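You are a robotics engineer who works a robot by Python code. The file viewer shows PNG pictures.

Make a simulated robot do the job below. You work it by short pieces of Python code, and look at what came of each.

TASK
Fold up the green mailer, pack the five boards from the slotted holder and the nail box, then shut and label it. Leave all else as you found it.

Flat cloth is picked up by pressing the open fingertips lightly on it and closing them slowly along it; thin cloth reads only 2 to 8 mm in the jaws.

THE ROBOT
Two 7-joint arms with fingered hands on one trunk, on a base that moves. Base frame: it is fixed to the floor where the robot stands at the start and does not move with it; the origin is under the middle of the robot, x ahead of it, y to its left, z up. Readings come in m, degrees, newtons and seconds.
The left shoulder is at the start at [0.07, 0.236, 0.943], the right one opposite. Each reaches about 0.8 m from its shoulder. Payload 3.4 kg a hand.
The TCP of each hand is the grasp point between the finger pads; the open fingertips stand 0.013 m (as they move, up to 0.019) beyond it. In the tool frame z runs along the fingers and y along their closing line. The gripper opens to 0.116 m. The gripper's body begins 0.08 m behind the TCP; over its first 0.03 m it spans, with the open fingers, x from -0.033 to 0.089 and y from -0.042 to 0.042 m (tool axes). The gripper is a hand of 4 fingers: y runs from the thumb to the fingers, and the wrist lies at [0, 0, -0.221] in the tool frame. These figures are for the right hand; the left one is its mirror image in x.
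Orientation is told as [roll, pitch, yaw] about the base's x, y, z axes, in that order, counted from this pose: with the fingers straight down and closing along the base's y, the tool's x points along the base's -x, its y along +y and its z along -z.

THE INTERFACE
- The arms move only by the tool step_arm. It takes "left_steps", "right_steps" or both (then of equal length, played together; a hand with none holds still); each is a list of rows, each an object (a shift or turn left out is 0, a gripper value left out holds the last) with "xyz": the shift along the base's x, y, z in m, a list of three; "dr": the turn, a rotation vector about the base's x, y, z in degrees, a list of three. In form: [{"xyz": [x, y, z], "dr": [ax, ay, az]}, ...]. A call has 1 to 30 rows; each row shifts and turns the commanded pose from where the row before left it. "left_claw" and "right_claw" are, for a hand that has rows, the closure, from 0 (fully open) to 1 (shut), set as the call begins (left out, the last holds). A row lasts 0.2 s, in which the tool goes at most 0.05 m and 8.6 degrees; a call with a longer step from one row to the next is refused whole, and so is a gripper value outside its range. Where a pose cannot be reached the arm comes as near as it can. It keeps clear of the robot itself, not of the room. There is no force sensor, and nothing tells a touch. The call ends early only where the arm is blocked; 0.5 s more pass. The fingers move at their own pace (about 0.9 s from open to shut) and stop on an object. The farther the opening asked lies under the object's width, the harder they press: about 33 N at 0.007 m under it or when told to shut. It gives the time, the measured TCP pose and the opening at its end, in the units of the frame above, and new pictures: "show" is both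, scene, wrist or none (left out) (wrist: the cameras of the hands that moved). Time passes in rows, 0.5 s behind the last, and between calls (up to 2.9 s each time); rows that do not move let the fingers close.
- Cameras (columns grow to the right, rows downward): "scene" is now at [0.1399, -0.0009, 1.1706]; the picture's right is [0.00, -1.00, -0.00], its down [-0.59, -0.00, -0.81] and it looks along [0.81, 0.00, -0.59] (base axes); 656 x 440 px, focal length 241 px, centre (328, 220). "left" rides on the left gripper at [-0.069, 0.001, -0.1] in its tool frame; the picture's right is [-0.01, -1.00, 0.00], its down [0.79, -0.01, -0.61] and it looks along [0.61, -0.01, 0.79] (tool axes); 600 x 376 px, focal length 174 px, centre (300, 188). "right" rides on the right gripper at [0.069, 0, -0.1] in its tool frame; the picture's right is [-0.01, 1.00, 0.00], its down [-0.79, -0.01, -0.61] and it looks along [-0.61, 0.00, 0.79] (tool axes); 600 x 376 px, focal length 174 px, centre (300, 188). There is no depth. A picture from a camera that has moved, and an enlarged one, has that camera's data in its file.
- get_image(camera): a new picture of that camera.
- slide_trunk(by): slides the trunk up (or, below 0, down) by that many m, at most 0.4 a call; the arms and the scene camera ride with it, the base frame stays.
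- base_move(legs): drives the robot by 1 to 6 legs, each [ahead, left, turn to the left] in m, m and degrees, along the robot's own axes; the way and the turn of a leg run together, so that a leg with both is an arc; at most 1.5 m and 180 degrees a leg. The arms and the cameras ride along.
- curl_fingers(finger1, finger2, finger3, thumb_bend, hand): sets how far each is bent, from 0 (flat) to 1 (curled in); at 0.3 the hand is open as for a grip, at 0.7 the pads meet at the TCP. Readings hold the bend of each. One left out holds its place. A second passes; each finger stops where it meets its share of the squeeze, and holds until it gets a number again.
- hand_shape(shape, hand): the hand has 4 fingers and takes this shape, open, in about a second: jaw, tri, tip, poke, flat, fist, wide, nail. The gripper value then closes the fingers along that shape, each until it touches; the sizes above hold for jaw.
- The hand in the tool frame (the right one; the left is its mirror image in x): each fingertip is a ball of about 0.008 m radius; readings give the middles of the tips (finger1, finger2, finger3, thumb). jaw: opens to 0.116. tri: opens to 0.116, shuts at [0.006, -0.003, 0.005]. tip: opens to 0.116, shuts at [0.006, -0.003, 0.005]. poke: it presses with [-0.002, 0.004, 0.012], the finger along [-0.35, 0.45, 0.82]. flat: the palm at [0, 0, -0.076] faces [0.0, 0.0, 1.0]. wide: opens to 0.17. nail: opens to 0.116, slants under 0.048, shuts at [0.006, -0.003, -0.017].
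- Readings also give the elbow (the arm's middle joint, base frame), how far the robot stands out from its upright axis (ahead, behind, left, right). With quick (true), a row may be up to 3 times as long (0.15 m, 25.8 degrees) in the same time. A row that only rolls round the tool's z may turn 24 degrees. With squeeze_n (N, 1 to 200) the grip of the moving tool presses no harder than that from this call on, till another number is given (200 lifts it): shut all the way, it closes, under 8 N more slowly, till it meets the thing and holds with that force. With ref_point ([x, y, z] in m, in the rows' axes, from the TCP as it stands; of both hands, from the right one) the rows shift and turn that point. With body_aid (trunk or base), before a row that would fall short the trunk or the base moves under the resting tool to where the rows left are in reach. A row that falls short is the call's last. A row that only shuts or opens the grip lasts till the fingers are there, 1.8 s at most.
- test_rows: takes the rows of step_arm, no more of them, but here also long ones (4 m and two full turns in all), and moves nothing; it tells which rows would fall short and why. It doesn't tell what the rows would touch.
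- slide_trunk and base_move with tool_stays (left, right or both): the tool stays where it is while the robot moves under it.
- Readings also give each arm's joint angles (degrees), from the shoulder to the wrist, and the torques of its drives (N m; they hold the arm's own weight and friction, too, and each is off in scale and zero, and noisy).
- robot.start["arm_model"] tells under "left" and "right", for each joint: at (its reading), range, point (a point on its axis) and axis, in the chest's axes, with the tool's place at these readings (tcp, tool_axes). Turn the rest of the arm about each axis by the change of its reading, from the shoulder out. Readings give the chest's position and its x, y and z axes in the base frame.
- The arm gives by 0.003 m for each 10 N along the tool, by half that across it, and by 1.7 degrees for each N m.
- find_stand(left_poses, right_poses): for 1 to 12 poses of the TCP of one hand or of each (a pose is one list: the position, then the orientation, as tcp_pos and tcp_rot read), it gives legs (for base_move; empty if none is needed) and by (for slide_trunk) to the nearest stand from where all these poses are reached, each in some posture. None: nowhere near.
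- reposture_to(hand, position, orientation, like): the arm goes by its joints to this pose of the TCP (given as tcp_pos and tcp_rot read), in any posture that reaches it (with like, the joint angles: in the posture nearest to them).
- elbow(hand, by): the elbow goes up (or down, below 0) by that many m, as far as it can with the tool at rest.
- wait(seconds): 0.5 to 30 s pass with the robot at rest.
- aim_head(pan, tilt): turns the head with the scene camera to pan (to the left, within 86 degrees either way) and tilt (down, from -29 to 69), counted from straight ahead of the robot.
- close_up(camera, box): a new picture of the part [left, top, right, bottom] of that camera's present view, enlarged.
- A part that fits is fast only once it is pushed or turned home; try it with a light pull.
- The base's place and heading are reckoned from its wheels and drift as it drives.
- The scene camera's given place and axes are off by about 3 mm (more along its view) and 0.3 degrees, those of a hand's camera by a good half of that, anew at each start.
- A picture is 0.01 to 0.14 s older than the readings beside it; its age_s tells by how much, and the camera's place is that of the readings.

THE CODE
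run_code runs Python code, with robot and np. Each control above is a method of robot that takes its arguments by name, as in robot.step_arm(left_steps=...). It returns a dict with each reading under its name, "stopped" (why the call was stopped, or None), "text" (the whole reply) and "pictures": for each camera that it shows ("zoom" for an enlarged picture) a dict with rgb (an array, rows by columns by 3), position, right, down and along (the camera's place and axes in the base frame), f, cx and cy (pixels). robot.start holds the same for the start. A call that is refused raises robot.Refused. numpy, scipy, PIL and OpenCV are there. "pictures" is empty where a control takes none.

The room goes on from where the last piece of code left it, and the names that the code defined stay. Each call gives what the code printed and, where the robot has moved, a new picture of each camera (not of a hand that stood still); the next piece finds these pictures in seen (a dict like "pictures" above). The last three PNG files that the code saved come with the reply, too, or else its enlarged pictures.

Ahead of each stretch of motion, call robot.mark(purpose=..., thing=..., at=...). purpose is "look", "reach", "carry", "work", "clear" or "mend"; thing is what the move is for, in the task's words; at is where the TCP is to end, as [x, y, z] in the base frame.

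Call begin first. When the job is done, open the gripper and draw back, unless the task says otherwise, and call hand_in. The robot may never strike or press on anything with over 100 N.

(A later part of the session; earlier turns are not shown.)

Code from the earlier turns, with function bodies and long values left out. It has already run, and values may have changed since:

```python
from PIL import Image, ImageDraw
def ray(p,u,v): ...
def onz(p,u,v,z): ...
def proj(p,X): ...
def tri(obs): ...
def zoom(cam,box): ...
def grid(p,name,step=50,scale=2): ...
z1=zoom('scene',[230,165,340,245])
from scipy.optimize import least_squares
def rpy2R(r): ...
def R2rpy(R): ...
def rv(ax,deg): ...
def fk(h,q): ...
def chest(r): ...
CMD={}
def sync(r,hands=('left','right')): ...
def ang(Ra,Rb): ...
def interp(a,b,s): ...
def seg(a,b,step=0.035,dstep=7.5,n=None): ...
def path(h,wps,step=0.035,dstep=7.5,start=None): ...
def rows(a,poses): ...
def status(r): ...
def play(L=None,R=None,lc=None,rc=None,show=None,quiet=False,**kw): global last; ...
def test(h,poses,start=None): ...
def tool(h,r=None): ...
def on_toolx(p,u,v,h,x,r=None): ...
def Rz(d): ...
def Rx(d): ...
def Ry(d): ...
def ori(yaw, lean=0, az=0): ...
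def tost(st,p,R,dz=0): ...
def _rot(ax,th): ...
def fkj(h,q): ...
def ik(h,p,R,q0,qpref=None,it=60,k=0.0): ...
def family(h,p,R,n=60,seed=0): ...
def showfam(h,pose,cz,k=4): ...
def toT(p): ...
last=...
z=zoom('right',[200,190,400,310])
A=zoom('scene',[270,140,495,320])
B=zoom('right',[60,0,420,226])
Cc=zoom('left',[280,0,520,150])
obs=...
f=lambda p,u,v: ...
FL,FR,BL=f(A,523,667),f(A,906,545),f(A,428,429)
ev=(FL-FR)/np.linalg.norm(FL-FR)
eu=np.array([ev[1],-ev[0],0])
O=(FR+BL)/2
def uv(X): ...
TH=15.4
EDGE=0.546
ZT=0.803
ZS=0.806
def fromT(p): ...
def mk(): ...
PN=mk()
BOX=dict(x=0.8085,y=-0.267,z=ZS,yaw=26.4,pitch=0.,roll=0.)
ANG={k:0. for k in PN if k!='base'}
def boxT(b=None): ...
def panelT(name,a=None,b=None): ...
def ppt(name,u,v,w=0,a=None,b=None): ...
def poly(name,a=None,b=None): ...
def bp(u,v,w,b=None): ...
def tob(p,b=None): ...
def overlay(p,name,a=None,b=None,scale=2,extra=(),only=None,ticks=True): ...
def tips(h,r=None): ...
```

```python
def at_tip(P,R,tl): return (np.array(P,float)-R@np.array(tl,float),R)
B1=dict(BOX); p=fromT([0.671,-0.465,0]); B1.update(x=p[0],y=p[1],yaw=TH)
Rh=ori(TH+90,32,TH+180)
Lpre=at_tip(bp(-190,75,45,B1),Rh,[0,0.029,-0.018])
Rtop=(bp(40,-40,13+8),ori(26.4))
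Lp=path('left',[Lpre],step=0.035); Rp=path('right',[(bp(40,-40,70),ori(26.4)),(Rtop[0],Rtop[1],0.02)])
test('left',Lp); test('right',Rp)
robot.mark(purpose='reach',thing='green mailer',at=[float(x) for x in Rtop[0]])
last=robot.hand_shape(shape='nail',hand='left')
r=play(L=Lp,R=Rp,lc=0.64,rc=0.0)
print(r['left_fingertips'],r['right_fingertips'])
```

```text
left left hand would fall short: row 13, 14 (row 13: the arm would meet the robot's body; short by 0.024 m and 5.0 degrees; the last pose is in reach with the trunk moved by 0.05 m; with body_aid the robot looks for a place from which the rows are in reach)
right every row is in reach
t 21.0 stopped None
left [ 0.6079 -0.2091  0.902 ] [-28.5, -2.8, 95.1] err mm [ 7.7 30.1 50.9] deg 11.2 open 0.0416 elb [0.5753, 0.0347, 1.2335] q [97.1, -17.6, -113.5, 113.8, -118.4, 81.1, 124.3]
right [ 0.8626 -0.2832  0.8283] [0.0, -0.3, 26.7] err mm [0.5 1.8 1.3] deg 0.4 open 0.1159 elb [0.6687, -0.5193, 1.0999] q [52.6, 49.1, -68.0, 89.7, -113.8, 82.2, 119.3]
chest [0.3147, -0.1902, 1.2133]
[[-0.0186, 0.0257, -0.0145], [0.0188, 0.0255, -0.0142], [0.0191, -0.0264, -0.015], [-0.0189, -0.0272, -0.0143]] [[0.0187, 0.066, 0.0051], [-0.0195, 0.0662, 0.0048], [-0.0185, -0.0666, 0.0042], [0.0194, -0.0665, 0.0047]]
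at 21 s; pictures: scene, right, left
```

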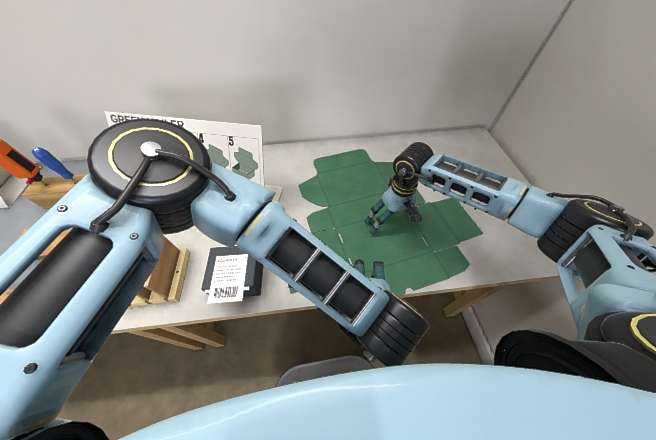

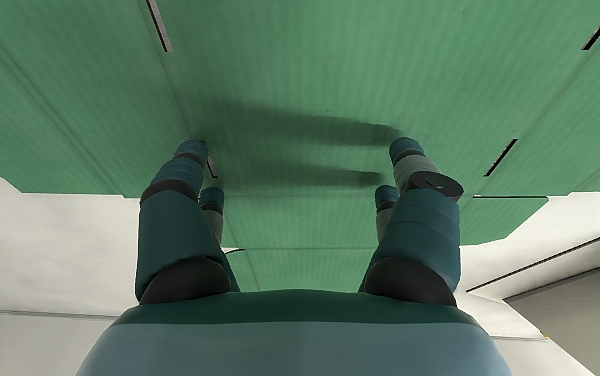

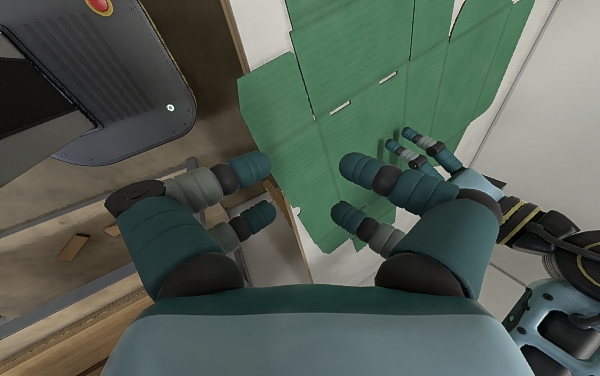

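```python
print(last['text'])
sync(last,['left'])
def ok(h,poses,verbose=True):
    a=CMD[h]
    if len(poses)>30:
        idx=np.unique(np.round(np.linspace(0,len(poses)-1,30)).astype(int)); poses=[poses[i] for i in idx]
    t=robot.test_rows(**{h+'_steps':rows(a,poses)}); s=t['text'].split('\n')[0]
    good=s.startswith('every row')
    if verbose and not good: print(h,s[:260])
    return good
TL=[0,0.026,-0.0145]
def fwtip(th,r=70,off=11,v=75,b=None):
    a=dict(ANG); a['fw']=th; return ppt('fw',-80-r,v,-off,a,b)
for dz in (0,0.05,0.08):
  for az,lean in ((180,32),(165,33),(150,36)):
    ps=[at_tip(bp(-180,75,-12,B1),ori(TH+90,lean,TH+az),TL)]+[at_tip(fwtip(th,b=B1),ori(TH+90,lean*(1-th/110),TH+az),TL) for th in (0,20,40,60,80,100,120)]
    ps=[(p-[0,0,dz],R) for p,R in ps]
    print(dz,az,lean,ok('left',path('left',ps)))
```

```text
time: 21.0
left_tcp_pos: [0.6079, -0.2091, 0.902]
left_tcp_rot: [-28.5, -2.8, 95.1]
left_opening: 0.0416
left_shape: nail
left_bend: [0.6, 0.6, 0.6, 0.48]
left_fingertips: [[-0.0186, 0.0257, -0.0145], [0.0188, 0.0255, -0.0142], [0.0191, -0.0264, -0.015], [-0.0189, -0.0272, -0.0143]]
left_joint angles: [97.1, -17.6, -113.5, 113.8, -118.4, 81.1, 124.3]
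left_joint torques: [9.82, 1.45, 5.42, 0.35, -0.44, 0.23, 0.03]
left_elbow: [0.5753, 0.0347, 1.2335]
left hand out of reach, approached as far as the arm can: row 13 (row 13: the arm would meet the robot's body; short by 0.024 m and 5.0 degrees)
right_tcp_pos: [0.8626, -0.2832, 0.8283]
right_tcp_rot: [0.0, -0.3, 26.7]
right_opening: 0.1159
right_shape: jaw
right_bend: [0.3, 0.3, 0.3, 0.28]
right_fingertips: [[0.0187, 0.066, 0.0051], [-0.0195, 0.0662, 0.0048], [-0.0185, -0.0666, 0.0042], [0.0194, -0.0665, 0.0047]]
right_joint angles: [52.6, 49.1, -68.0, 89.7, -113.8, 82.2, 119.3]
right_joint torques: [10.79, 2.47, 5.73, 1.88, 0.02, 0.02, -0.01]
right_elbow: [0.6687, -0.5193, 1.0999]
left joints allow a turn about the tool's z of: [60.0, -80.0]
right joints allow a turn about the tool's z of: [50.0, -290.0]
trunk travel left (down, up): [-0.72, 0.22]
robot x, y, heading: [0.3106, -0.1852, 18.6]
stands out: [0.541, 0.263, 0.3, 0.5]
chest position: [0.3147, -0.1902, 1.2133]
chest axes: [[0.9484, 0.3169, -0.0025], [-0.3169, 0.9484, 0.0015], [0.0028, -0.0007, 1.0]]
head pan, tilt: [-10.0, 55.0]
left left hand would fall short: row 1, 2, 3, 4 (row 1: the arm would meet the robot's body; short by 0.025 m and 3.0 degrees; another posture of the arm reaches the last pose; with body_aid the robot looks for a place from which the rows are in reach)
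0 180 32 False
left left hand would fall short: row 1, 2, 3, 4 (row 1: the arm would meet the robot's body; short by 0.024 m and 3.0 degrees; another posture of the arm reaches the last pose; with body_aid the robot looks for a place from which the rows are in reach)
0 165 33 False
left left hand would fall short: row 1, 2, 3, 4 (row 1: the arm would meet the robot's body; short by 0.023 m and 4.0 degrees; another posture of the arm reaches the last pose; with body_aid the robot looks for a place from which the rows are in reach)
0 150 36 False
left left hand would fall short: row 1, 2, 3, 4, 5 (row 1: the arm would meet the robot's body; short by 0.028 m and 2.0 degrees; another posture of the arm reaches the last pose; with body_aid the robot looks for a place from which the rows are in reach)
0.05 180 32 False
left left hand would fall short: row 1, 2, 3, 4, 5 (row 1: the arm would meet the robot's body; short by 0.028 m and 2.0 degrees; another posture of the arm reaches the last pose; with body_aid the robot looks for a place from which the rows are in reach)
0.05 165 33 False
left left hand would fall short: row 1, 2, 3, 4, 5 (row 1: the arm would meet the robot's body; short by 0.025 m and 3.0 degrees; another posture of the arm reaches the last pose; with body_aid the robot looks for a place from which the rows are in reach)
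0.05 150 36 False
left left hand would fall short: row 1, 2, 3, 4, 5, 6 (row 1: the arm would meet the robot's body; short by 0.028 m and 2.0 degrees; another posture of the arm reaches the last pose; with body_aid the robot looks for a place from which the rows are in reach)
0.08 180 32 False
left left hand would fall short: row 1, 2, 3, 4, 5, 6 (row 1: the arm would meet the robot's body; short by 0.026 m and 2.0 degrees; another posture of the arm reaches the last pose; with body_aid the robot looks for a place from which the rows are in reach)
0.08 165 33 False
left left hand would fall short: row 1, 2, 3, 4, 5, 6 (row 1: the arm would meet the robot's body; short by 0.024 m and 3.0 degrees; another posture of the arm reaches the last pose; with body_aid the robot looks for a place from which the rows are in reach)
0.08 150 36 False
at 21 s; pictures: scene
```

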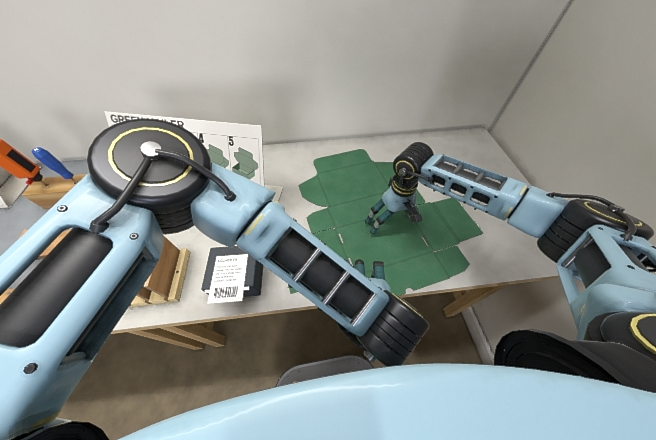

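```python
for dz in (0,0.04,0.07):
  for az,lean in ((180,32),(160,34)):
    ps=[(CMD['left'][0]-[0,0,0.001],CMD['left'][1]),(CMD['left'][0]-[0,0,0.04],CMD['left'][1]),at_tip(bp(-175,75,-12,B1),ori(TH+90,lean,TH+az),TL)]+[at_tip(fwtip(th,b=B1),ori(TH+90,lean*(1-th/110),TH+az),TL) for th in (0,20,40,60,80,100,120)]
    ps=[(p-[0,0,dz],R) for p,R in ps]
    print(dz,az,lean,ok('left',path('left',ps)))
print(toT(tips('left')))
```

```text
0 180 32 True
0 160 34 True
0.04 180 32 True
0.04 160 34 True
left left hand would fall short: row 8 (row 8: the arm would meet the robot's body; short by 0.015 m and 2.0 degrees; another posture of the arm reaches the last pose; with body_aid the robot looks for a place from which the rows are in reach)
0.07 180 32 False
0.07 160 34 True
[[ 0.5048 -0.3395  0.9034]
 [ 0.4985 -0.3763  0.9014]
 [ 0.5427 -0.3859  0.9268]
 [ 0.5505 -0.3487  0.9284]]
at 21 s; pictures: scene
```

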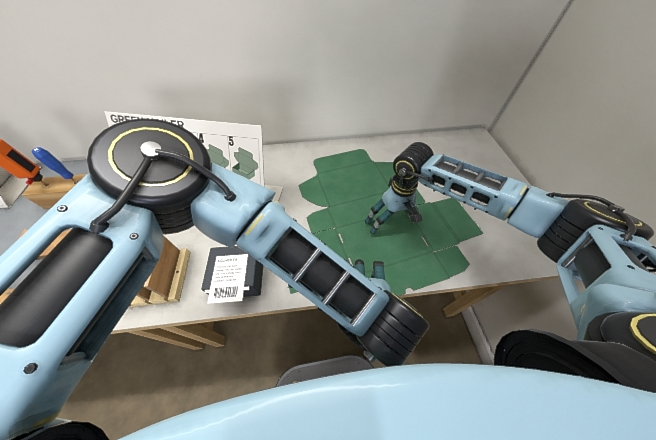

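```python
robot.mark(purpose='work',thing='green mailer: hold the base',at=[float(x) for x in bp(40,-40,9)])
r=play(R=path('right',[(bp(39,-41,9),ori(26.4),0.006)]))
print(r['right_fingertips'],r['right_joint torques'])
def jforce(h,tq0,r=None):
    r=r or last; P,Rr,pts,J=fkj(h,r[h+'_joint angles']); c,C=chest(r)
    d=np.array(r[h+'_joint torques'])-np.array(tq0)
    return C@np.linalg.lstsq(J[:3].T,d,rcond=None)[0]
print('force the hand exerts',jforce('right',[10.79, 2.47, 5.73, 1.88, 0.02, 0.02, -0.01]))
```

```text
t 21.9 stopped None
left [ 0.6079 -0.209   0.902 ] [-28.5, -2.9, 95.1] err mm [0.  0.1 0. ] deg 0.1 open 0.0416 elb [0.5753, 0.0347, 1.2335] q [97.1, -17.6, -113.5, 113.8, -118.4, 81.1, 124.3]
right [ 0.8606 -0.2863  0.8154] [0.0, -0.3, 26.7] err mm [-1.1  0.1  0.4] deg 0.4 open 0.1159 elb [0.6671, -0.5183, 1.0952] q [51.6, 48.9, -68.4, 89.1, -114.4, 80.8, 119.1]
chest [0.3148, -0.1902, 1.2133]
[[0.0187, 0.066, 0.0051], [-0.0195, 0.0662, 0.0048], [-0.0185, -0.0666, 0.0042], [0.0194, -0.0665, 0.0047]] [10.17, 2.82, 5.67, 2.03, -0.03, -0.08, 0.03]
force the hand exerts [-0.4618 -0.4477 -0.3635]
at 22 s; pictures: scene, right
```

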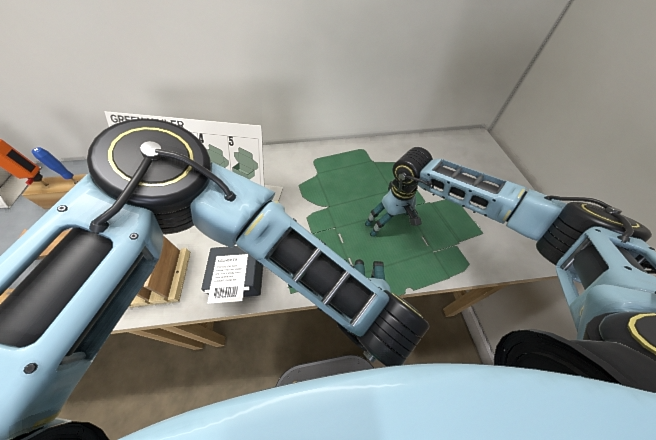

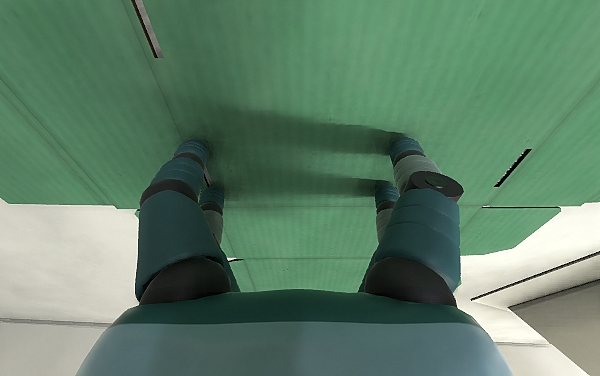

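```python
D=zoom('right',[440,120,600,220]); grid(D,'a.png')
E=zoom('right',[100,0,260,100]); grid(E,'b.png')
F=zoom('right',[160,120,440,296]); grid(F,'c.png')
```

```text
at 22 s; pictures: a.png, b.png, c.png
```

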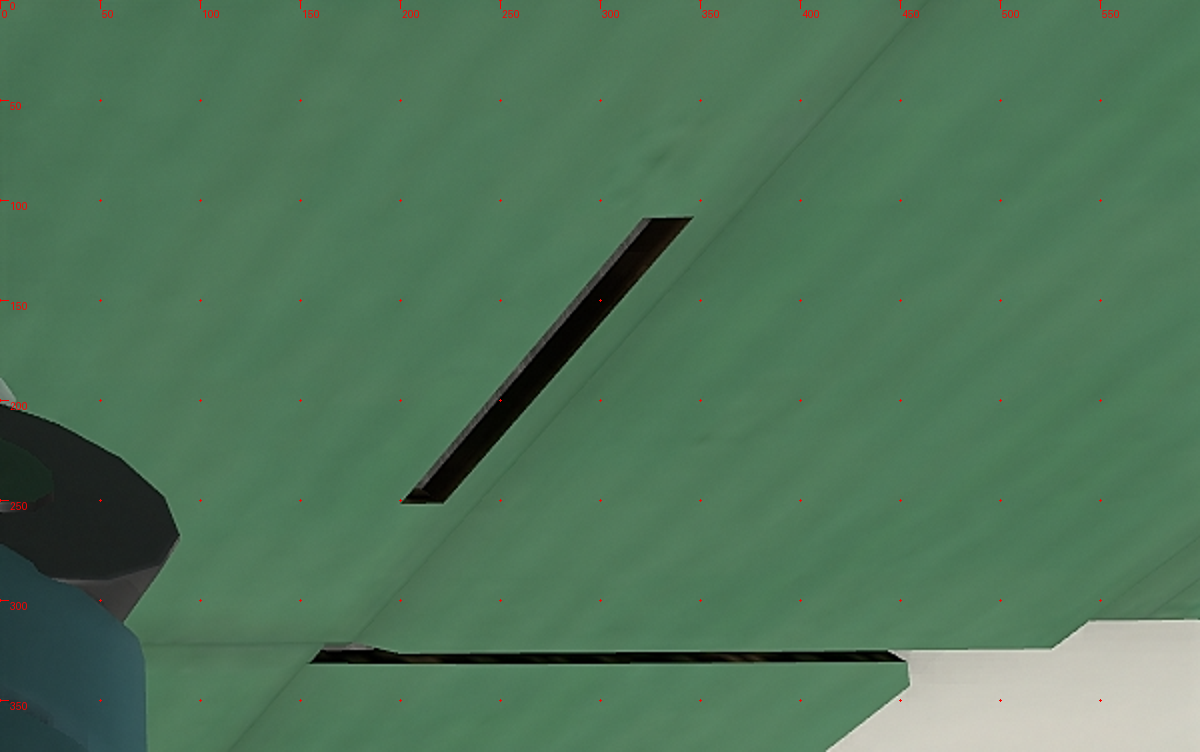

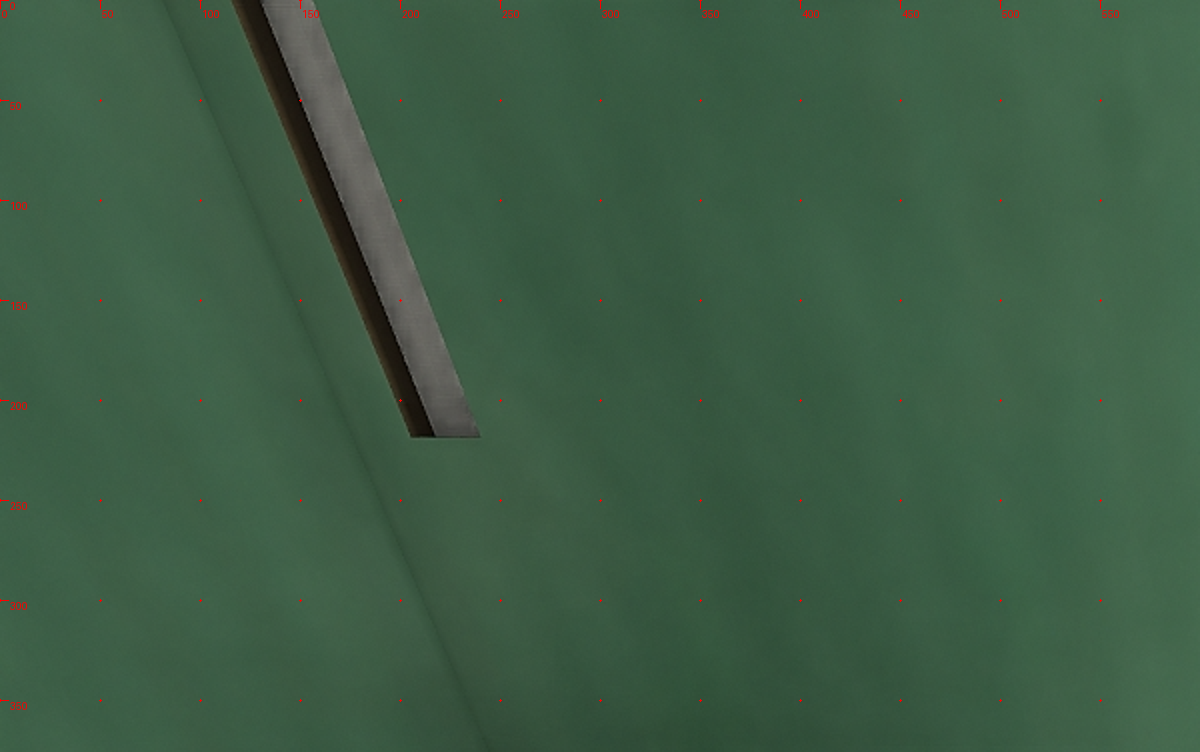

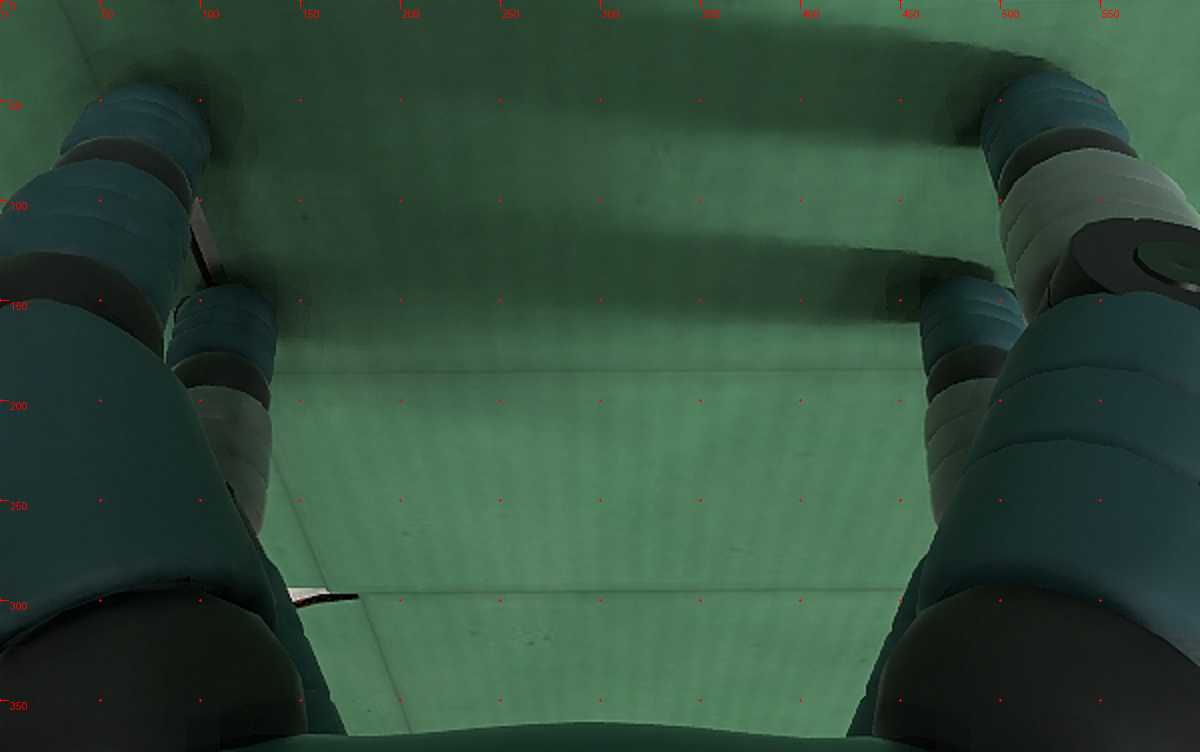

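```python
for zz in (0.806,0.803,0.800):
    g=lambda p,u,v: tob(onz(p,u/2,v/2,zz))[:2]
    print(zz,'slotL',g(D,645,218),g(D,693,217),g(D,401,503),g(D,443,503),'sidecrL',g(D,925,0),g(D,355,643),'earcrL',g(D,310,662),'slotR',g(E,411,437),g(E,481,437),'sidecrR',g(E,490,752),'backcr',g(F,600,371),'lidcr',g(F,600,592))
print(tri([(D,401/2,503/2),(B,786/2,532/2)]),tri([(D,645/2,218/2),(B,834/2,514/2)]))
```

```text
0.806 slotL [ 20.5 113.6] [ 20.4 117.9] [ 53.  113.6] [ 53. 118.] sidecrL [  1.4 121.3] [ 73.3 122.1] earcrL [ 76.3 118.8] slotR [ -29.5 -112.7] [ -29.5 -108. ] sidecrR [ -10.3 -116.6] backcr [ 74.  -39.9] lidcr [156.8 -40.2]
0.803 slotL [ 21.9 117.9] [ 21.8 122.2] [ 55.3 117.8] [ 55.3 122.4] sidecrL [  2.3 125.7] [ 76.2 126.5] earcrL [ 79.3 123.2] slotR [ -29.4 -114.7] [ -29.4 -109.9] sidecrR [  -9.7 -118.7] backcr [ 76.9 -39.9] lidcr [161.9 -40.2]
0.8 slotL [ 23.3 122.1] [ 23.3 126.6] [ 57.6 122. ] [ 57.6 126.7] sidecrL [  3.2 130.1] [ 79. 131.] earcrL [ 82.2 127.5] slotR [ -29.4 -116.7] [ -29.4 -111.8] sidecrR [  -9.1 -120.8] backcr [ 79.8 -39.9] lidcr [167.1 -40.2]
(array([ 0.8073, -0.1381,  0.8036]), array([0.0018, 0.0018])) (array([ 0.7778, -0.1524,  0.8036]), array([0.002, 0.002]))
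at 22 s; pictures: none, as the robot has not moved
```

```python
tq0=last['right_joint torques']
r=play(R=[(CMD['right'][0]-[0,0,0.0035],CMD['right'][1])])
print(r['right_fingertips'],r['right_joint torques'],jforce('right',tq0))
```

```text
t 22.4 stopped None
left [ 0.6074 -0.209   0.9022] [-28.5, -2.9, 95.1] err mm [-0.5  0.1  0.2] deg 0.1 open 0.0416 elb [0.5753, 0.0347, 1.2335] q [97.1, -17.6, -113.5, 113.8, -118.4, 81.1, 124.3]
right [ 0.8614 -0.2856  0.8142] [0.0, -0.3, 26.7] err mm [-0.3  0.8  2.7] deg 0.4 open 0.1159 elb [0.6671, -0.5183, 1.0952] q [51.5, 48.7, -68.5, 88.8, -114.6, 80.6, 119.1]
chest [0.3143, -0.1897, 1.2131]
[[0.0187, 0.066, 0.0051], [-0.0195, 0.0662, 0.0048], [-0.0185, -0.0666, 0.0042], [0.0189, -0.0673, 0.0055]] [8.51, 2.01, 4.3, 1.02, -0.04, -0.16, -0.04] [ 1.6141  1.2865 -6.2262]
at 22 s; pictures: scene
```

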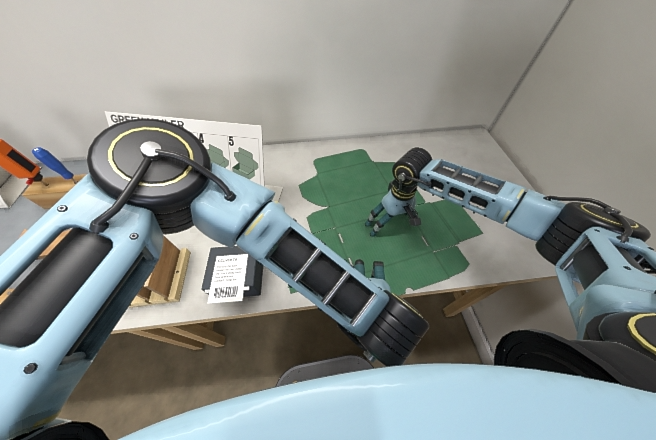

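```python
ZS=0.802; ZT=0.799; BOX['z']=ZS; B1['z']=ZS
zc=CMD['right'][0][2]
tgt=bp(39,-41,0,B1); tgt[2]=zc
robot.mark(purpose='work',thing='green mailer: slide its front wall over the table edge',at=[float(x) for x in tgt])
Rp=path('right',[(tgt,ori(TH),0.008)],dstep=2)
if ok('right',Rp): r=play(R=Rp)
BOX=dict(B1)
A=zoom('scene',[270,140,495,335]); overlay(A,'a.png')
B=robot.get_image(camera='left')['pictures']['left']; overlay(B,'b.png')
B2=robot.get_image(camera='right')['pictures']['right']; overlay(B2,'c.png')
```

```text
t 24.2 stopped None
left [ 0.6076 -0.209   0.902 ] [-28.5, -2.9, 95.1] err mm [-0.3  0.1  0. ] deg 0.1 open 0.0416 elb [0.5753, 0.0347, 1.2335] q [97.1, -17.5, -113.5, 113.8, -118.4, 81.1, 124.3]
right [ 0.8191 -0.2992  0.8148] [0.0, -0.4, 15.6] err mm [0.2 0.1 3.3] deg 0.4 open 0.1153 elb [0.6499, -0.5477, 1.1013] q [46.8, 55.1, -67.6, 100.5, -116.1, 80.3, 135.7]
chest [0.3144, -0.1896, 1.213]
at 24 s; pictures: scene, right, a.png, b.png, c.png
```

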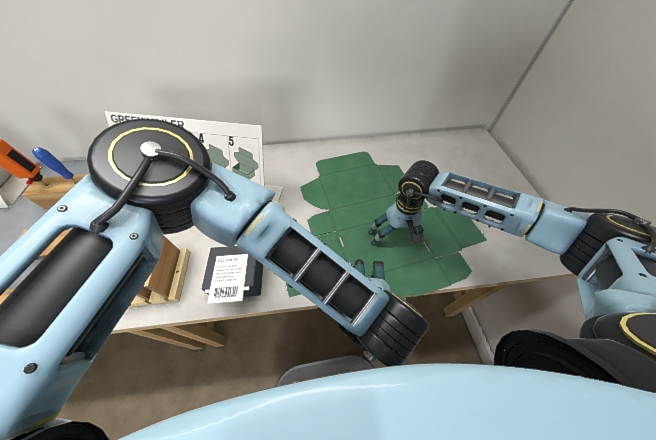

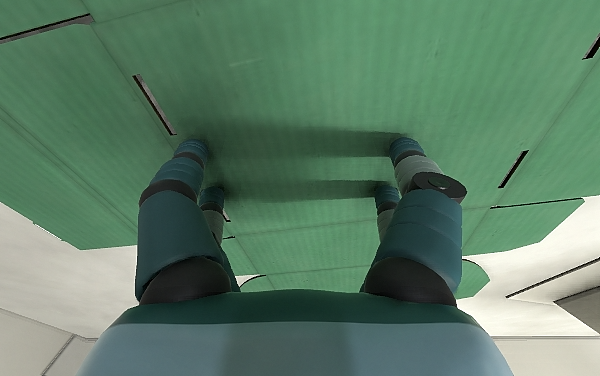

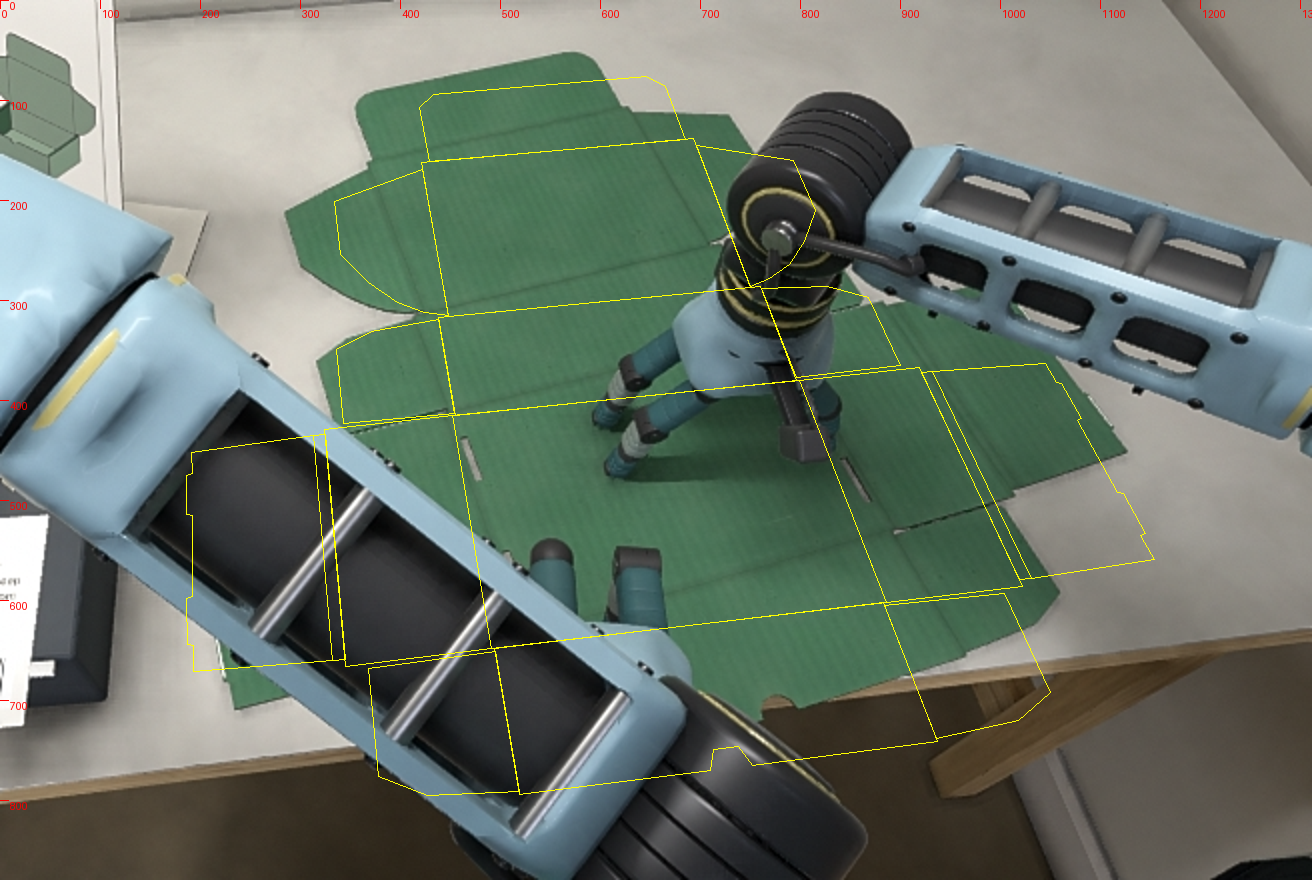

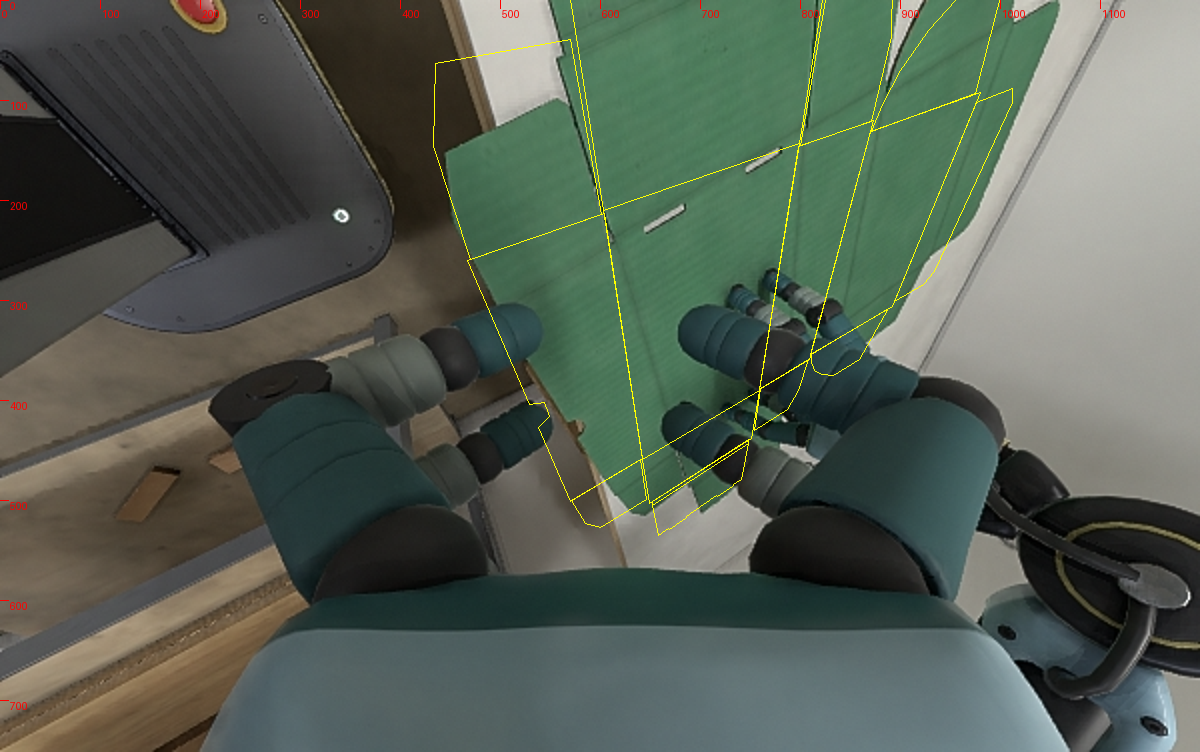

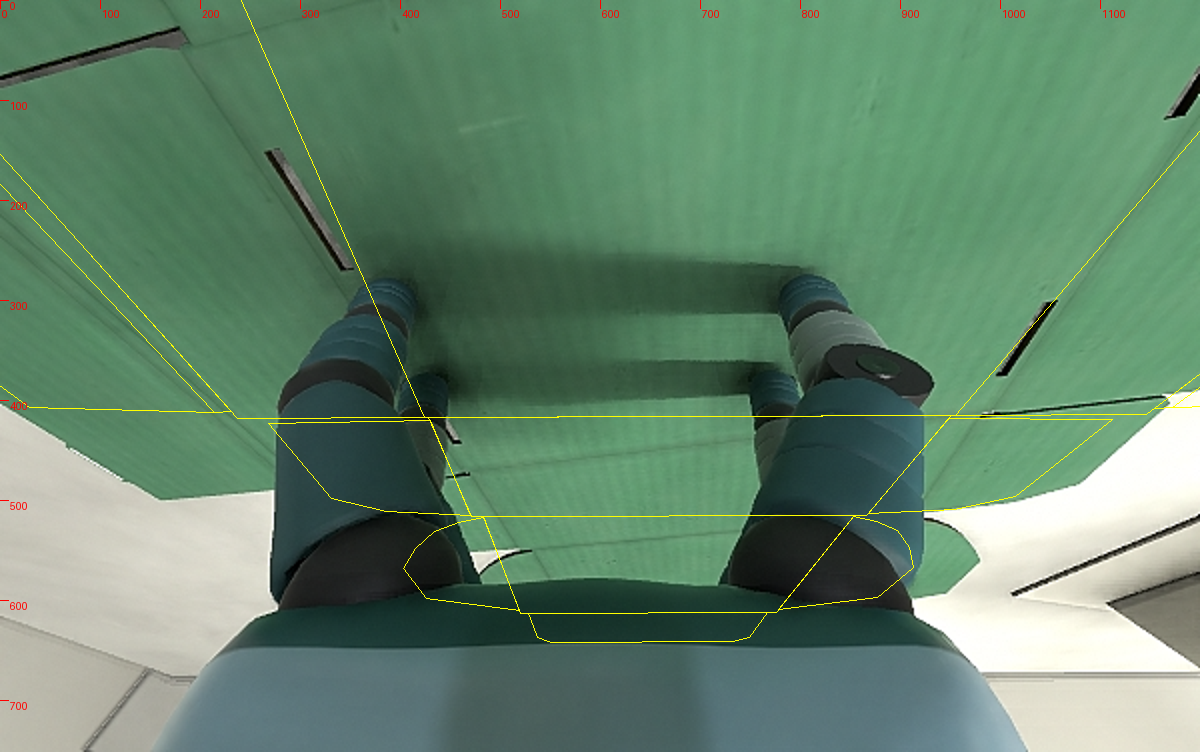

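```python
def fit(obs,free,apply=True,prior=None,verbose=True):
    # obs: (picture, panel, u, v, px, py[, w]) with px,py in the doubled picture
    keys=list(free); b=dict(BOX); a=dict(ANG)
    sc=[0.01 if k in 'xyz' else 1. for k in keys]
    def setx(x):
        for k,v,s in zip(keys,x,sc):
            (b if k in b else a)[k]=v*s
    def res(x):
        setx(x); out=[]
        for o in obs:
            p=o[0]; X=ppt(o[1],o[2],o[3],o[6] if len(o)>6 else 0,a,b); oo,d=ray(p,o[4]/2,o[5]/2)
            e=(X-oo)-d*((X-oo)@d); out+=list(e*1000)
        return np.array(out)
    x0=[(b[k] if k in b else a[k])/s for k,s in zip(keys,sc)]
    s=least_squares(res,x0,loss='soft_l1',f_scale=2); e=res(s.x).reshape(-1,3)
    if verbose: print({k:round(float(b[k] if k in b else a[k]),4 if k in 'xyz' else 1) for k in keys},'res mm',np.round(np.linalg.norm(e,axis=1),1))
    if apply: BOX.update(b); ANG.update(a)
    return a,b
fit([(A,'iwR',-73,-290.5,1127,451),(A,'base',-80,-117,893,532),(A,'iwL',-73,290.5,234,709),(A,'flL',282,181,285,213),(A,'lid',315,-110,631,106),(A,'base',80,117,452,410),(A,'fw',-161.5,-12,795,707),(A,'feR',-143,-191,1059,591)],['x','y','yaw'],apply=False)
fit([(B,'feL',-143,191,446,153),(B,'base',-80,117,612,243),(B,'owL',-80,203.5,557,58),(B,'lid',162,110,885,97),(B,'flL',282,181,1057,3)],['x','y','yaw'],apply=False)
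fit([(B2,'base',-80,-117,186,42),(B2,'base',80,117,982,415),(B2,'base',80,-117,469,473),(B2,'lid',162,-110,530,550),(B2,'iwR',73,-290.5,160,499)],['x','y','yaw'])
for v in (117,95,75,55,0): print(v,toT(ppt('fw',-161.5,v)))
print('edge by left cam',[toT(onz(B,u/2,v/2,ZT)) for u,v in ((460,0),(497,125),(622,550))])
overlay(B,'b.png',extra=tips('left'))
```

```text
{'x': 0.7963, 'y': -0.2728, 'yaw': 24.8} res mm [2.8 1.8 3.3 4.2 4.1 0.8 2.7 2. ]
{'x': 0.7756, 'y': -0.2854, 'yaw': 17.3} res mm [ 8.1  5.   5.1 32.1 37.8]
{'x': 0.7889, 'y': -0.271, 'yaw': 25.2} res mm [1.7 4.1 2.2 2.9 3.4]
117 [ 0.5096 -0.3829  0.802 ]
95 [ 0.5134 -0.4046  0.802 ]
75 [ 0.5168 -0.4243  0.802 ]
55 [ 0.5202 -0.444   0.802 ]
0 [ 0.5295 -0.4982  0.802 ]
edge by left cam [array([ 0.5455, -0.2575,  0.799 ]), array([ 0.5456, -0.2971,  0.799 ]), array([ 0.5446, -0.7378,  0.799 ])]
at 24 s; pictures: b.png
```

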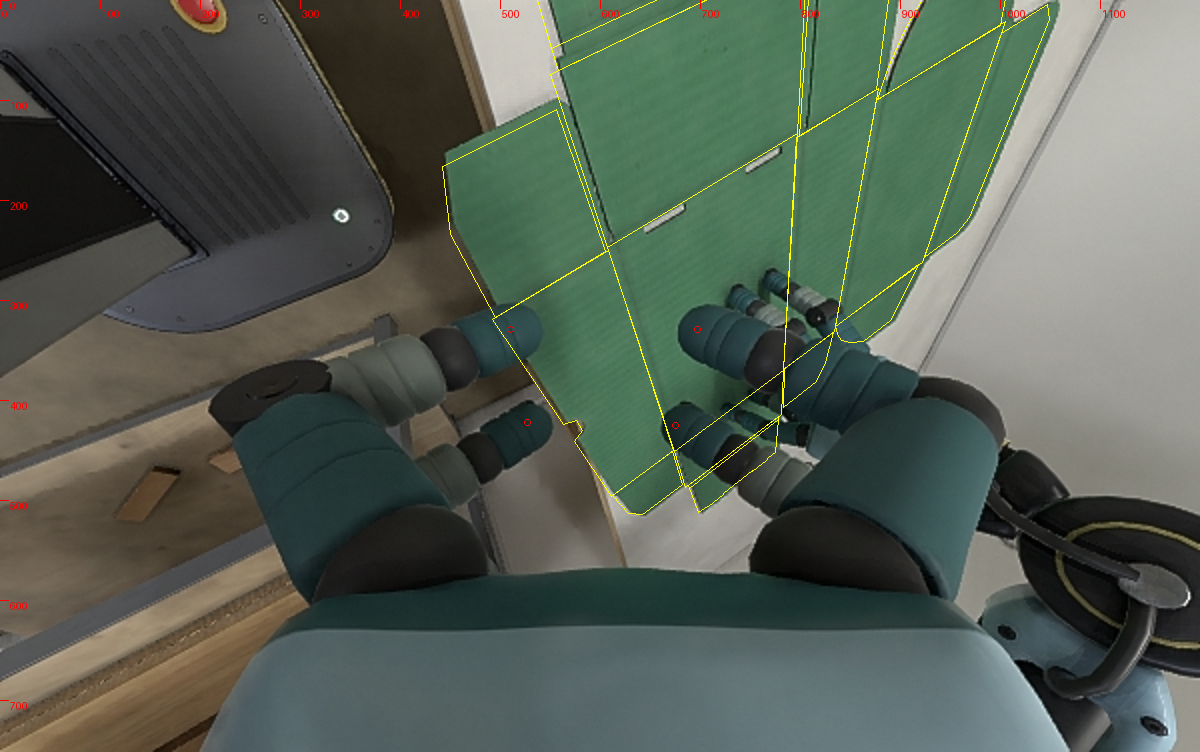

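```python
BOX['x']+=0.002
Y=BOX['yaw']
LT=np.array(last['left_fingertips'])
def hook(lean,az,v=82):
    ps=[(CMD['left'][0]-[0,0,0.04],CMD['left'][1]),at_tip(bp(-180,v,8),ori(Y+90,lean,Y+az),TL),at_tip(bp(-176,v,-14),ori(Y+90,lean,Y+az),TL),at_tip(bp(-153,v,-14),ori(Y+90,lean,Y+az),TL)]
    return ps
def fold(lean,az,ths,v=82): return [at_tip(fwtip(th,r=72,v=v),ori(Y+90,lean*(1-th/115),Y+az),TL) for th in ths]
for lean,az in ((33,180),(34,170),(36,160)):
    ps=hook(lean,az); print(lean,az,ok('left',path('left',ps+fold(lean,az,range(0,121,10)))))
    p,R=ps[-1]; T=p+LT@R.T; print(tob(T).tolist(),np.round(toT(T)[:,0]-EDGE,4))
print(tob(tips('right')))
```

```text
left left hand would fall short: row 3, 4, 5 (row 3: the arm would meet the robot's body; short by 0.025 m and 7.0 degrees; another posture of the arm reaches the last pose; with body_aid the robot looks for a place from which the rows are in reach)
33 180 False
[[-152.7, 100.6, -13.8], [-152.4, 63.2, -14.0], [-109.3, 62.9, 15.0], [-108.3, 100.9, 14.8]] [-0.023  -0.0163  0.0262  0.0208]
left left hand would fall short: row 3, 4, 5 (row 3: the arm would meet the robot's body; short by 0.026 m and 7.0 degrees; another posture of the arm reaches the last pose; with body_aid the robot looks for a place from which the rows are in reach)
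34 170 False
[[-152.2, 100.5, -15.6], [-153.0, 63.3, -12.1], [-110.1, 64.6, 17.1], [-108.0, 102.3, 13.3]] [-0.0225 -0.0169  0.0251  0.0208]
left left hand would fall short: row 3, 4, 5, 6 (row 3: the arm would meet the robot's body; short by 0.018 m and 5.0 degrees; another posture of the arm reaches the last pose; with body_aid the robot looks for a place from which the rows are in reach)
36 160 False
[[-151.6, 100.2, -17.6], [-153.6, 63.6, -10.2], [-110.9, 66.6, 19.2], [-107.5, 103.7, 11.4]] [-0.0218 -0.0176  0.024   0.021 ]
[[   5.7   31.4    8.4]
 [  43.9   24.4    8.6]
 [  20.7 -106.3    8.7]
 [ -16.   -99.5    7.8]]
at 24 s; pictures: scene
```

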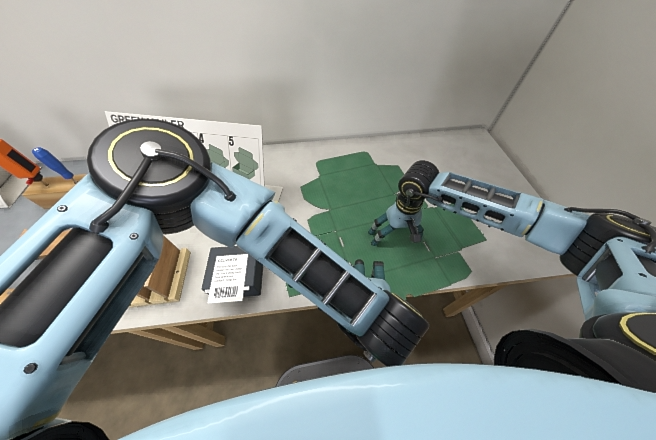

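```python
def hook(lean,dy,da,v=82):
    Rr=ori(Y+90+dy,lean,Y+180+da)
    return [(CMD['left'][0]-[0,0,0.05],CMD['left'][1]),at_tip(bp(-178,v,6),Rr,TL),at_tip(bp(-175,v,-14),Rr,TL),at_tip(bp(-153,v,-14),Rr,TL)]
def fold(lean,dy,da,ths,v=82): return [at_tip(fwtip(th,r=72,v=v),ori(Y+90+dy*max(0,1-th/90),lean*(1-th/115),Y+180+da),TL) for th in ths]
for lean,dy,da in ((29,0,0),(29,-10,-10),(29,-15,-15),(30,-10,-20),(30,-20,-25)):
    ps=hook(lean,dy,da); print(lean,dy,da,ok('left',path('left',ps+fold(lean,dy,da,range(0,121,10)))))
    p,R=ps[-1]; T=p+LT@R.T; print(tob(T).tolist(),np.round(toT(T)[:,0]-EDGE,4))
```

```text
left left hand would fall short: row 5 (row 5: the arm would meet the robot's body; short by 0.023 m and 7.0 degrees; another posture of the arm reaches the last pose; with body_aid the robot looks for a place from which the rows are in reach)
29 0 0 False
[[-152.7, 100.6, -13.9], [-152.4, 63.2, -14.0], [-107.4, 62.9, 11.8], [-106.4, 100.9, 11.6]] [-0.023  -0.0163  0.0281  0.0226]
left left hand would fall short: row 5 (row 5: the arm would meet the robot's body; short by 0.018 m and 3.0 degrees; another posture of the arm reaches the last pose; with body_aid the robot looks for a place from which the rows are in reach)
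29 -10 -10 False
[[-149.5, 100.3, -13.9], [-155.7, 63.4, -14.0], [-111.4, 55.3, 11.8], [-103.8, 92.5, 11.6]] [-0.0198 -0.0196  0.0254  0.0266]
left left hand would fall short: row 5 (row 5: the arm would meet the robot's body; short by 0.011 m and 1.0 degrees; another posture of the arm reaches the last pose; with body_aid the robot looks for a place from which the rows are in reach)
29 -15 -15 False
[[-147.9, 99.9, -13.9], [-157.3, 63.7, -14.0], [-113.9, 51.8, 11.8], [-103.1, 88.2, 11.6]] [-0.0182 -0.0212  0.0235  0.028 ]
30 -10 -20 True
[[-149.1, 100.1, -15.5], [-156.1, 63.5, -12.4], [-111.9, 56.7, 13.9], [-103.4, 93.6, 10.4]] [-0.0194 -0.02    0.0247  0.0268]
30 -20 -25 True
[[-146.2, 99.3, -14.7], [-159.1, 64.2, -13.2], [-117.1, 49.3, 13.4], [-102.7, 84.4, 11.5]] [-0.0163 -0.0231  0.0209  0.0291]
at 24 s; pictures: scene
```

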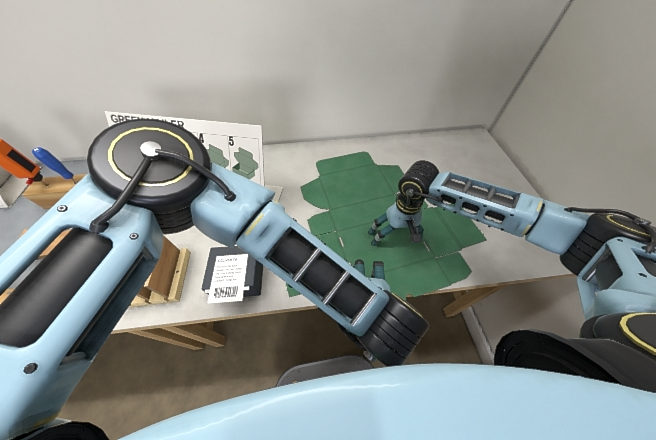

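```python
for cfg in ((33,-12,-22),(32,-14,-24),(31,-14,-24),(30,-10,-20)):
    ps=hook(*cfg)
    Lp=path('left',[ps[0],ps[1],(*ps[2],0.02),(*ps[3],0.012)])
    if ok('left',Lp+path('left',fold(*cfg,range(0,121,10)),start=Lp[-1])): break
else: raise SystemExit
print(cfg)
robot.mark(purpose='reach',thing='green mailer: front wall',at=[float(x) for x in ps[-1][0]])
r=play(L=Lp)
print(tob(tips('left')))
B=zoom('left',[150,80,450,268]); overlay(B,'b.png',extra=tips('left'))
```

```text
(33, -12, -22)
t 27.6 stopped None
left [ 0.645  -0.2541  0.7898] [-32.7, 5.7, 101.3] err mm [-1.7  1.6  0. ] deg 0.4 open 0.0417 elb [0.5206, 0.0376, 1.0478] q [52.7, -13.2, -112.0, 89.0, -159.7, 85.1, 111.9]
right [ 0.8186 -0.2991  0.8149] [0.0, -0.3, 15.6] err mm [-0.3  0.2  3.4] deg 0.4 open 0.1152 elb [0.6506, -0.5447, 1.0971] q [46.9, 55.1, -67.5, 100.5, -116.0, 80.4, 135.6]
chest [0.3141, -0.1897, 1.2126]
[[-149.1  102.2  -15.7]
 [-157.7   66.   -12.2]
 [-115.1   58.1   16.4]
 [-105.    94.6   12.5]]
at 28 s; pictures: scene, left, b.png
```

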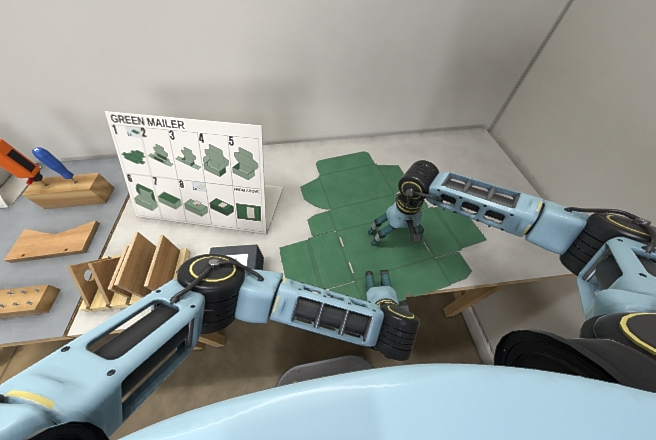

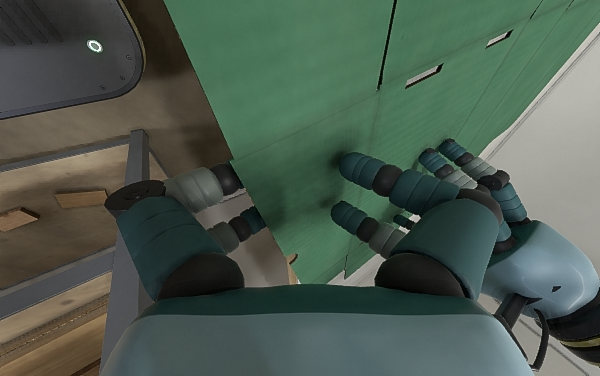

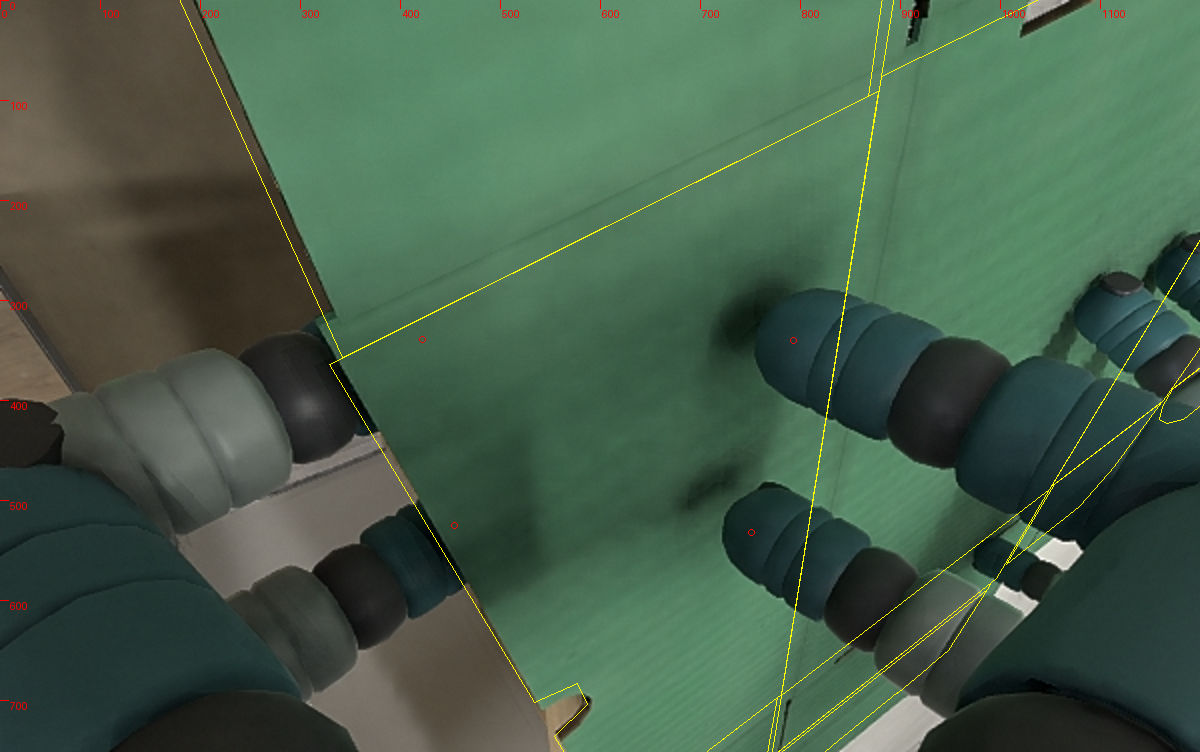

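```python
BOX['z']=0.8045; BOX['x']+=0.001
robot.mark(purpose='work',thing='green mailer: fold the front wall up',at=[float(x) for x in fold(*cfg,[120])[0][0]])
Lp=path('left',fold(*cfg,list(range(4,121,8))+[120]))
r=play(L=Lp,show='wrist')
B=r['pictures']['left']; ANG['fw']=120; overlay(B,'a.png',extra=tips('left'),only=['base','fw','feL','feR'])
print(tob(tips('left')))
```

```text
t 31.3 stopped None
left [ 0.7316 -0.2103  0.8568] [1.2, -0.2, 115.0] err mm [-0.2 -1.8 -0.5] deg 0.4 open 0.0409 elb [0.5486, 0.0336, 1.0883] q [60.2, -15.2, -80.9, 63.0, -122.1, 91.4, 81.9]
right [ 0.8188 -0.2988  0.8152] [0.1, -0.3, 15.5] err mm [-0.1  0.5  3.7] deg 0.3 open 0.1153 elb [0.6506, -0.5447, 1.0971] q [46.8, 55.1, -67.5, 100.5, -115.9, 80.3, 135.7]
chest [0.3139, -0.1897, 1.2126]
[[-55.6  99.1  67.4]
 [-54.1  61.2  69.5]
 [ -2.2  61.4  66.7]
 [ -1.3  99.4  66.1]]
at 31 s; pictures: scene, left, a.png
```

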